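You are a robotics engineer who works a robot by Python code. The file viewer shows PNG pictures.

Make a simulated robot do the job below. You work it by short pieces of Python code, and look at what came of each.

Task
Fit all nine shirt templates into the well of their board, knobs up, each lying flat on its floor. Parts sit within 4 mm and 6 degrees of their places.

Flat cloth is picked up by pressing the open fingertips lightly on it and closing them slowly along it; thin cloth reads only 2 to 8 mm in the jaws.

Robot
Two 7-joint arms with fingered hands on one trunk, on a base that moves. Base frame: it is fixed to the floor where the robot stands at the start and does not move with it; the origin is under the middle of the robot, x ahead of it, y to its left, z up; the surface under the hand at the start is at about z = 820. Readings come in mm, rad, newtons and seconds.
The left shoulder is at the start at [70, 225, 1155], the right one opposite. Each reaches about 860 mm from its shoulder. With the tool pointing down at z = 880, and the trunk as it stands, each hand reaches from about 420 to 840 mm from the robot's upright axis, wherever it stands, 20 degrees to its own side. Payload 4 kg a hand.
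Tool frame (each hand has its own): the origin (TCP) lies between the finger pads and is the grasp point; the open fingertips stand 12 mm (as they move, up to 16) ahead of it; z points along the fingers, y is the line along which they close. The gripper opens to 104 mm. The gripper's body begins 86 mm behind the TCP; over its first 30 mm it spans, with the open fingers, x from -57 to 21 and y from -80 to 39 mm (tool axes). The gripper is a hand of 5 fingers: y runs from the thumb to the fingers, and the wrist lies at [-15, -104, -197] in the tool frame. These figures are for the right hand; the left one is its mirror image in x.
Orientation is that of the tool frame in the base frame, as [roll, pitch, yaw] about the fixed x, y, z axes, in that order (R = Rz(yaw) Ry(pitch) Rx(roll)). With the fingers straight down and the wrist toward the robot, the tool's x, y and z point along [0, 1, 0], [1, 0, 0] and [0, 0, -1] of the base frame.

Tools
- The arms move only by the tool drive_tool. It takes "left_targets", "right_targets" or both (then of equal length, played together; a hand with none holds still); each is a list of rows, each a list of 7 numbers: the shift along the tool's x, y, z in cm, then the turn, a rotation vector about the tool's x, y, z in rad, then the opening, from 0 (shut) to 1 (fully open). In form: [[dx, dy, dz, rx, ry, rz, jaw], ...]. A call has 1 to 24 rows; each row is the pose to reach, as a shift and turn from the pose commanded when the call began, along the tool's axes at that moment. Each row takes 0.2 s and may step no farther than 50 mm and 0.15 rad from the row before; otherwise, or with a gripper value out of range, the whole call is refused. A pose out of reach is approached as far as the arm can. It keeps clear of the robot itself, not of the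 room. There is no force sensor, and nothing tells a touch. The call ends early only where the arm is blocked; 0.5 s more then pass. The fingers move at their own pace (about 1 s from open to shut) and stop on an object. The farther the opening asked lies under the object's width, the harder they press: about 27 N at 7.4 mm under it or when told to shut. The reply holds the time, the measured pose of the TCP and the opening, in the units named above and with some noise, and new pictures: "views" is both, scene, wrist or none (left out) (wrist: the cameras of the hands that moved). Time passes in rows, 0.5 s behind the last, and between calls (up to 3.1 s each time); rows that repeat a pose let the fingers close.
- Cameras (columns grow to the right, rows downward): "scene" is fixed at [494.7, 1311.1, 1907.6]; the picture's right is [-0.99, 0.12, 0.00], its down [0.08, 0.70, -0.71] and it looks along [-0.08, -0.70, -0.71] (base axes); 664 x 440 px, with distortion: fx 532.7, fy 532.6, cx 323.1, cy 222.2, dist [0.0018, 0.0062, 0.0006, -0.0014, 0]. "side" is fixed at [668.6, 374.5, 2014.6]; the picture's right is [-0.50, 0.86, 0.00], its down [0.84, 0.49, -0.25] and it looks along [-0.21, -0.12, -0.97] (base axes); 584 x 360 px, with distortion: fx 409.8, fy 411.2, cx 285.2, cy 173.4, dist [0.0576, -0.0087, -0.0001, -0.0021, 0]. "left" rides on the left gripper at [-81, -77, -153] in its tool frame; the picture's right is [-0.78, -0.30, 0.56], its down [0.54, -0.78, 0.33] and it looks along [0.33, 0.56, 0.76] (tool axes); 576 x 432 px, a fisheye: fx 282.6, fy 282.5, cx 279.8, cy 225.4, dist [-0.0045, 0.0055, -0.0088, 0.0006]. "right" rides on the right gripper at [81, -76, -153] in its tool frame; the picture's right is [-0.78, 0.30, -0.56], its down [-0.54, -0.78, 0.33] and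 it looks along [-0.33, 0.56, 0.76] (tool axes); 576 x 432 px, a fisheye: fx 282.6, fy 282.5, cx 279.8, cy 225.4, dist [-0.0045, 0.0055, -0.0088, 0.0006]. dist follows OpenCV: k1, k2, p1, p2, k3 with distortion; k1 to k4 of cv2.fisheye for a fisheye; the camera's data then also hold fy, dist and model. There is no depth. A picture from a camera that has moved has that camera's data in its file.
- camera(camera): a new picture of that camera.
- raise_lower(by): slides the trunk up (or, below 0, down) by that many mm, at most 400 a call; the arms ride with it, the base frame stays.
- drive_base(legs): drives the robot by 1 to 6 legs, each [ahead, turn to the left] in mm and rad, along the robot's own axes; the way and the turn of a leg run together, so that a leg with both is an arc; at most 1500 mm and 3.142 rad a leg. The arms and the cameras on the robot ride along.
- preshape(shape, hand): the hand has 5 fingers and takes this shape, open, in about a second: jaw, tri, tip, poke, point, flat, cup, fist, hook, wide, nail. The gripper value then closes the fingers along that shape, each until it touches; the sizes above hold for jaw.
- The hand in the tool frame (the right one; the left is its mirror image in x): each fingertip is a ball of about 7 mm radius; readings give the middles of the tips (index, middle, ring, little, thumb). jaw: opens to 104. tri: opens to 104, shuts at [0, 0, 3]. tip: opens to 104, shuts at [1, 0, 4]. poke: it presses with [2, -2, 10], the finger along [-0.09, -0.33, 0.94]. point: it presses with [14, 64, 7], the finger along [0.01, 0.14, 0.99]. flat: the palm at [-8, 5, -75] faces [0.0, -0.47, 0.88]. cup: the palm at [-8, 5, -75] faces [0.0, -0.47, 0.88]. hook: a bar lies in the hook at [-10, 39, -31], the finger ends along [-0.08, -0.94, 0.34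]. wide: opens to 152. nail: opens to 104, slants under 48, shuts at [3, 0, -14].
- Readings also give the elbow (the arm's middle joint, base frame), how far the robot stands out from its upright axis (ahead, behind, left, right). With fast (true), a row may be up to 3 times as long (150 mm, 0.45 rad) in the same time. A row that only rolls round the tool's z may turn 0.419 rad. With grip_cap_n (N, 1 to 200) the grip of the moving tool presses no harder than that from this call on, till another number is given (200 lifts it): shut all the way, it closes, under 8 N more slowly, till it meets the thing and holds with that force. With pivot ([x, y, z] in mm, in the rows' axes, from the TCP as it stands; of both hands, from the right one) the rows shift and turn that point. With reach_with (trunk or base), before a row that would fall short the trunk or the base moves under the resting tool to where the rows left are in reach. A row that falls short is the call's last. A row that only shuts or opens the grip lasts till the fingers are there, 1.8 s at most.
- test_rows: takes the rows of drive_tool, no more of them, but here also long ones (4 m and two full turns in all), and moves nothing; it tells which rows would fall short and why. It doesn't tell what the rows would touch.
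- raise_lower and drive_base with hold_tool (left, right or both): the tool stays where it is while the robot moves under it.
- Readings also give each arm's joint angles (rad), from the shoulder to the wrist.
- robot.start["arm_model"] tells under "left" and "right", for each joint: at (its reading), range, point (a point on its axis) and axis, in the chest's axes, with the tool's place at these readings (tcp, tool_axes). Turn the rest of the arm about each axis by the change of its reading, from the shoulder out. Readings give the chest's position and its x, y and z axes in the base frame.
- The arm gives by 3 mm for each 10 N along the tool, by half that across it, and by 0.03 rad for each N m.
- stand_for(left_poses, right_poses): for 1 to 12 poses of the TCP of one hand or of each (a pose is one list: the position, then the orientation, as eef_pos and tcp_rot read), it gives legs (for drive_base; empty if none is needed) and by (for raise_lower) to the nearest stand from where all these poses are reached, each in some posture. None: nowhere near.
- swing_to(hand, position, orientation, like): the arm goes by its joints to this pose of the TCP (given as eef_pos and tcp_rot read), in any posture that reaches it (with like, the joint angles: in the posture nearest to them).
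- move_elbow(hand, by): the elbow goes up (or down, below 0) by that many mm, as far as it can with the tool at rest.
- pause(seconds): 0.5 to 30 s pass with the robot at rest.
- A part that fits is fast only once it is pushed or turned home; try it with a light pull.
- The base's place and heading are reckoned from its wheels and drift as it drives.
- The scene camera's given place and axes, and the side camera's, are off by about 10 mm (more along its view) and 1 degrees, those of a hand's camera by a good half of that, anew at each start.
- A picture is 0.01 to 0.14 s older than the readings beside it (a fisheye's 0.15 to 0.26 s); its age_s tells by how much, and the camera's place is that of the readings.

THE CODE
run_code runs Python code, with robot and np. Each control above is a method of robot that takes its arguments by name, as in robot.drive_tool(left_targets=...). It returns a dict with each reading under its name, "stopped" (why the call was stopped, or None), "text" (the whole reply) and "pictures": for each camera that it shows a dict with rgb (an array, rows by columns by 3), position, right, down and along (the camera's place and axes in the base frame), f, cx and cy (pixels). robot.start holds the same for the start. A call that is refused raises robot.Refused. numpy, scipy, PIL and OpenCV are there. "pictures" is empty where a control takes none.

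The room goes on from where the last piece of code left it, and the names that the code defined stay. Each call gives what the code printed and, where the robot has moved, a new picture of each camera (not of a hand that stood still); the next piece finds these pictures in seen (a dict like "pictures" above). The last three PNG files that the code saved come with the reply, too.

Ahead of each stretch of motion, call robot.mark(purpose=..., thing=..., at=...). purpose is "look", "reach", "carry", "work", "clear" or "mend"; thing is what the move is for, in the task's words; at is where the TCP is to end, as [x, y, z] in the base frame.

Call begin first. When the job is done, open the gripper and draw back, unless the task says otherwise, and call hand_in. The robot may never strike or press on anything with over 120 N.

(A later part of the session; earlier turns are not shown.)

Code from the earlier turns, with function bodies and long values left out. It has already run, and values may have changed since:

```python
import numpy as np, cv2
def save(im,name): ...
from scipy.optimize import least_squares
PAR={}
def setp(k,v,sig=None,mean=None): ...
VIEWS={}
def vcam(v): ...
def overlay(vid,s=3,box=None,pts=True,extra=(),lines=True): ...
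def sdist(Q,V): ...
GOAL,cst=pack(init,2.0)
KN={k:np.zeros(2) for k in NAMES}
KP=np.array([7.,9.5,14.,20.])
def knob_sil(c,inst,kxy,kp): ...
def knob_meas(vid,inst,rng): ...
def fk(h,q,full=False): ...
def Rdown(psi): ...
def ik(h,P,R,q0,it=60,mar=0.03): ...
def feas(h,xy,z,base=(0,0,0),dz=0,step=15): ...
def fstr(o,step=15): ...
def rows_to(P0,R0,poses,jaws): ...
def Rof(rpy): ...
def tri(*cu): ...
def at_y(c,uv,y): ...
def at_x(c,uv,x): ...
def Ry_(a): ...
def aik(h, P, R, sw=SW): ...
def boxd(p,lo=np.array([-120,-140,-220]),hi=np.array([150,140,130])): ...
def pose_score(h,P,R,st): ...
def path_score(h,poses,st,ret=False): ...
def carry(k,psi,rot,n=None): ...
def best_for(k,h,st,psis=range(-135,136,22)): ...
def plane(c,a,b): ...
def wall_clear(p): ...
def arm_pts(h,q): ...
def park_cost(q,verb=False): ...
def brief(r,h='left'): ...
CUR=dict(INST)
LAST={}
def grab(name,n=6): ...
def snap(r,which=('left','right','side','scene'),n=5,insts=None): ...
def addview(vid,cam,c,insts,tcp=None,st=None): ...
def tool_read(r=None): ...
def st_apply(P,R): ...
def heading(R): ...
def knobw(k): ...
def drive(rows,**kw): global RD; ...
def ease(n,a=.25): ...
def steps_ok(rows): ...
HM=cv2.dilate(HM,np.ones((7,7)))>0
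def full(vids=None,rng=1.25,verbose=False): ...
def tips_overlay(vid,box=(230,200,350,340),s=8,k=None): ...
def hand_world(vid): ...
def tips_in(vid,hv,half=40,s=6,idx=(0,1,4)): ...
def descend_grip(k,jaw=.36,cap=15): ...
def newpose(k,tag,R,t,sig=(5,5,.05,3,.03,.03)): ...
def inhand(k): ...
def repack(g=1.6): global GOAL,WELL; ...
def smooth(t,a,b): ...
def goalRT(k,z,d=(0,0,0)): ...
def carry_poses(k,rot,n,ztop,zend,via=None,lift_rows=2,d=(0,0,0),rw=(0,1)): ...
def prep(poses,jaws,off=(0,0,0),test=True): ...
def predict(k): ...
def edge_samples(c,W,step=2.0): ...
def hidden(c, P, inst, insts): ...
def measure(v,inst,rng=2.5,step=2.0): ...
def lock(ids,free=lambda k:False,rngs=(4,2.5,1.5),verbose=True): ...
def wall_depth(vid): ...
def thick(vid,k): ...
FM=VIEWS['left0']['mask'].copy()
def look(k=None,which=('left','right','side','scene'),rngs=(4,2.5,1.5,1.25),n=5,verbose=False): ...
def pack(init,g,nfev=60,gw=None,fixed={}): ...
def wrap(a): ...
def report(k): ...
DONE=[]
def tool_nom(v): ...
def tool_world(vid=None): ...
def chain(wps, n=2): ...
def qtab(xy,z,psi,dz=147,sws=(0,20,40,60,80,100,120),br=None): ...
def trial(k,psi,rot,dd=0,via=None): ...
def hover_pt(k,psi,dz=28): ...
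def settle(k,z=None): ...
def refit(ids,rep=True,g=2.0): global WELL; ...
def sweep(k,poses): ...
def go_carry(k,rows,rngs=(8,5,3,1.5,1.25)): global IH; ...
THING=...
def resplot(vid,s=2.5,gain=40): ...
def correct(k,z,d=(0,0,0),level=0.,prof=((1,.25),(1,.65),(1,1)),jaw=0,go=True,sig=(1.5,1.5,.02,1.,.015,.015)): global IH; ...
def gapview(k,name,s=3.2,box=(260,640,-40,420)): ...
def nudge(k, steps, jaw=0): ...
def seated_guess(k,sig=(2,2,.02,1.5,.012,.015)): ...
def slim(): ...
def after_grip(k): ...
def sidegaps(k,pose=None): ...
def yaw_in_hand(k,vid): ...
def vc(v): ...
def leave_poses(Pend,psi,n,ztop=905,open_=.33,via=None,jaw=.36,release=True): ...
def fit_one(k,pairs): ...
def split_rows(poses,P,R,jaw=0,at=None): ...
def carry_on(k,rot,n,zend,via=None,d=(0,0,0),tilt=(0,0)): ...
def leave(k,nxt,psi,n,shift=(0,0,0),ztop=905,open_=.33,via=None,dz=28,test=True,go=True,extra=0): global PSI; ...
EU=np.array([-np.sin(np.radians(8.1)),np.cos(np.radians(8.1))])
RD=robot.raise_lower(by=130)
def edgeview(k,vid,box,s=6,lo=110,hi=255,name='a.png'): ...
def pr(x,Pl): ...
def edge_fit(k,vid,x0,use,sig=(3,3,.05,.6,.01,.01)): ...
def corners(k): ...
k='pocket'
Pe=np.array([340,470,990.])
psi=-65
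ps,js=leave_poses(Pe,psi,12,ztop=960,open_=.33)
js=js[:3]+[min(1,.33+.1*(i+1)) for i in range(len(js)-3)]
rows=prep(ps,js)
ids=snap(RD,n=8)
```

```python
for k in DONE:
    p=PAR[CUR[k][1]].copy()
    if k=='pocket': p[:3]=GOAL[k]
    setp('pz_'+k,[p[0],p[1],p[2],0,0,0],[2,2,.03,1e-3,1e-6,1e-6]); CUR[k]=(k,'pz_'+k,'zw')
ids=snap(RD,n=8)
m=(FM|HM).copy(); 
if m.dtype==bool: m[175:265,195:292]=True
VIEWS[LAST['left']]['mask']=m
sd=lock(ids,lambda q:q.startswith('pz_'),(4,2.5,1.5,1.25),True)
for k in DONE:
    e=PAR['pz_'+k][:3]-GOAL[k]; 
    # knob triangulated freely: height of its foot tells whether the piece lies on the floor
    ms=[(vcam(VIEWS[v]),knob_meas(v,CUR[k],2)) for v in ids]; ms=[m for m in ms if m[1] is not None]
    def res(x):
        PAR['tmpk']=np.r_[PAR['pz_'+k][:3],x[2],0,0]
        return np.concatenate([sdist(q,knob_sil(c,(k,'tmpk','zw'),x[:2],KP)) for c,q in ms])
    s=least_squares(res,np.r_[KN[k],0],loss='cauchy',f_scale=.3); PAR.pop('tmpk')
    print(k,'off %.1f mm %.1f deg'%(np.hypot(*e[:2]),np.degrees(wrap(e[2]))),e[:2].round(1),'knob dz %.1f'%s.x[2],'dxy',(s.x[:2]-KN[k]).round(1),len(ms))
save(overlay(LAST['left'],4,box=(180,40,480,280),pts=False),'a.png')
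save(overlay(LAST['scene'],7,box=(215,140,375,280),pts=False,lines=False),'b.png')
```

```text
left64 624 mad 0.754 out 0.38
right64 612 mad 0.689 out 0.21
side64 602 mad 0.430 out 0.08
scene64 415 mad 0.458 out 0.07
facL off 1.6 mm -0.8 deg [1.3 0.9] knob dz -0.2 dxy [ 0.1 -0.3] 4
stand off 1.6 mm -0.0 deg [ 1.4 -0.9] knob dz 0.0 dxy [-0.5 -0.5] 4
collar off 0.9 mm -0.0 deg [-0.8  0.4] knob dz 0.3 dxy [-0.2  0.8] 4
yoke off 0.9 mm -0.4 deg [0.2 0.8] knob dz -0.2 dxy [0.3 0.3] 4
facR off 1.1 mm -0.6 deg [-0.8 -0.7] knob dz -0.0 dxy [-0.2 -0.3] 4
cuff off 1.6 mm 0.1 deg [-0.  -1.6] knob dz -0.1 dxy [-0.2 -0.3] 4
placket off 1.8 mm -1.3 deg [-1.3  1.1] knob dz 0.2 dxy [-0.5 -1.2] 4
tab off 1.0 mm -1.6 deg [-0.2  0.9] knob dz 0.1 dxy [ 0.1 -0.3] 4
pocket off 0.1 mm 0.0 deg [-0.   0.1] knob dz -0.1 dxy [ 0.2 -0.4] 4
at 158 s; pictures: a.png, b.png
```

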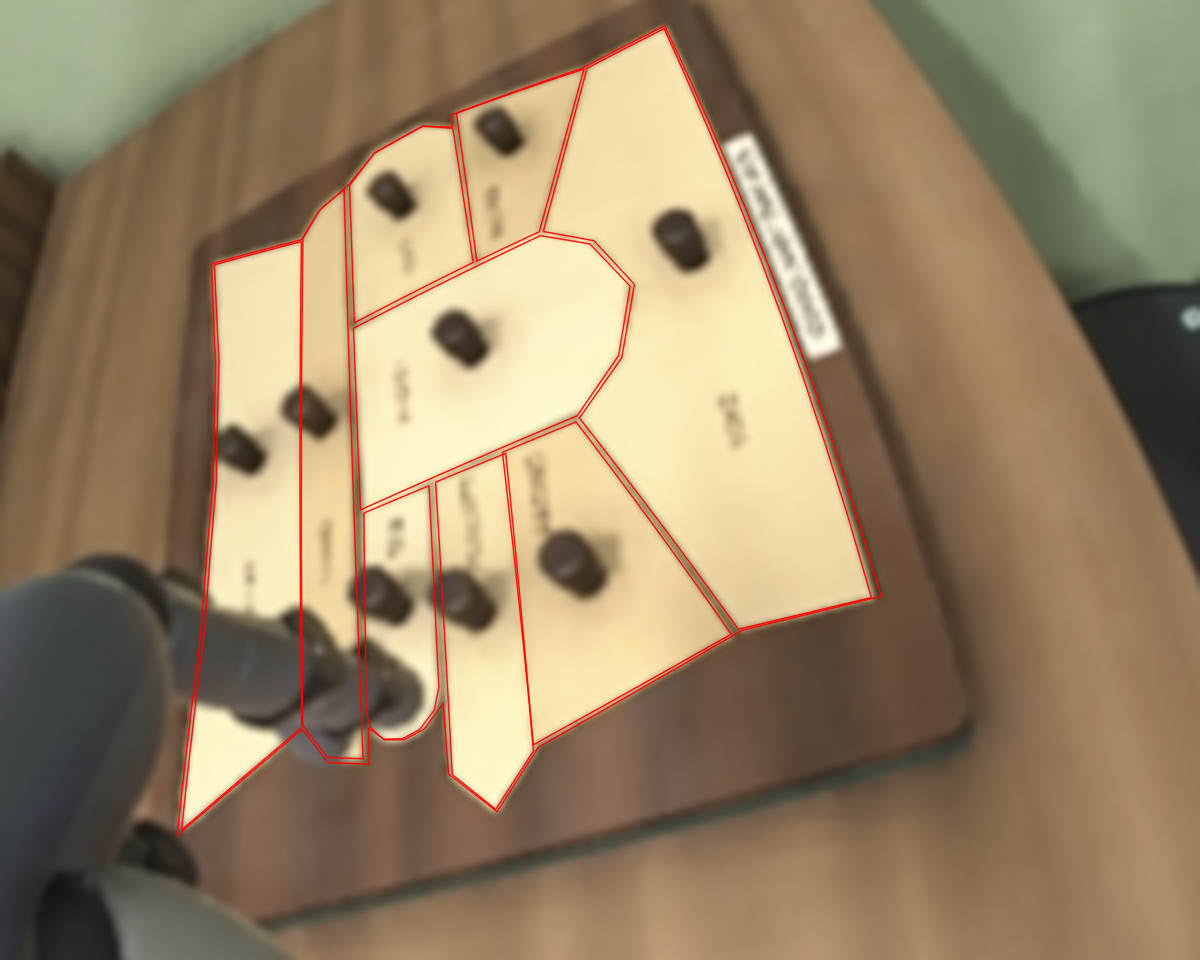

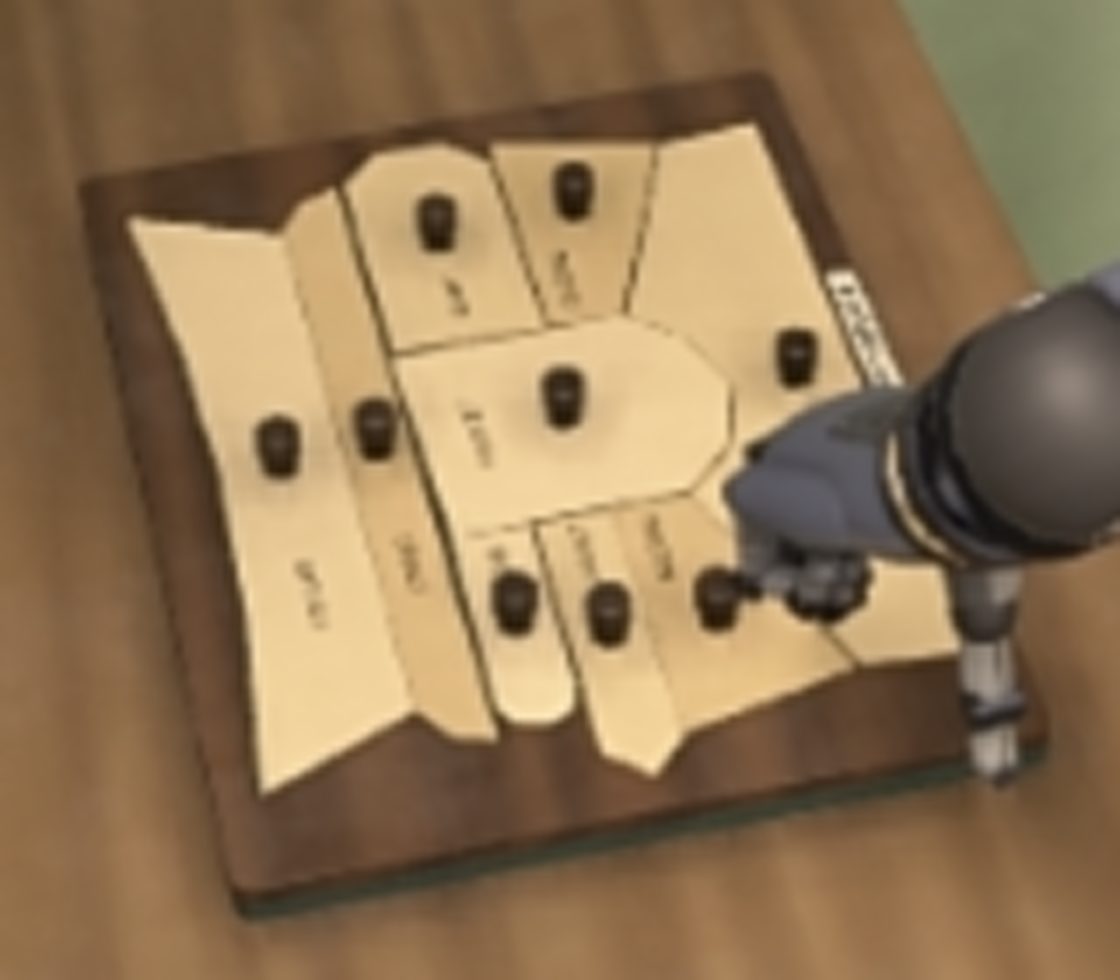

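Request:
hand_in()

```text
Handed in.
```

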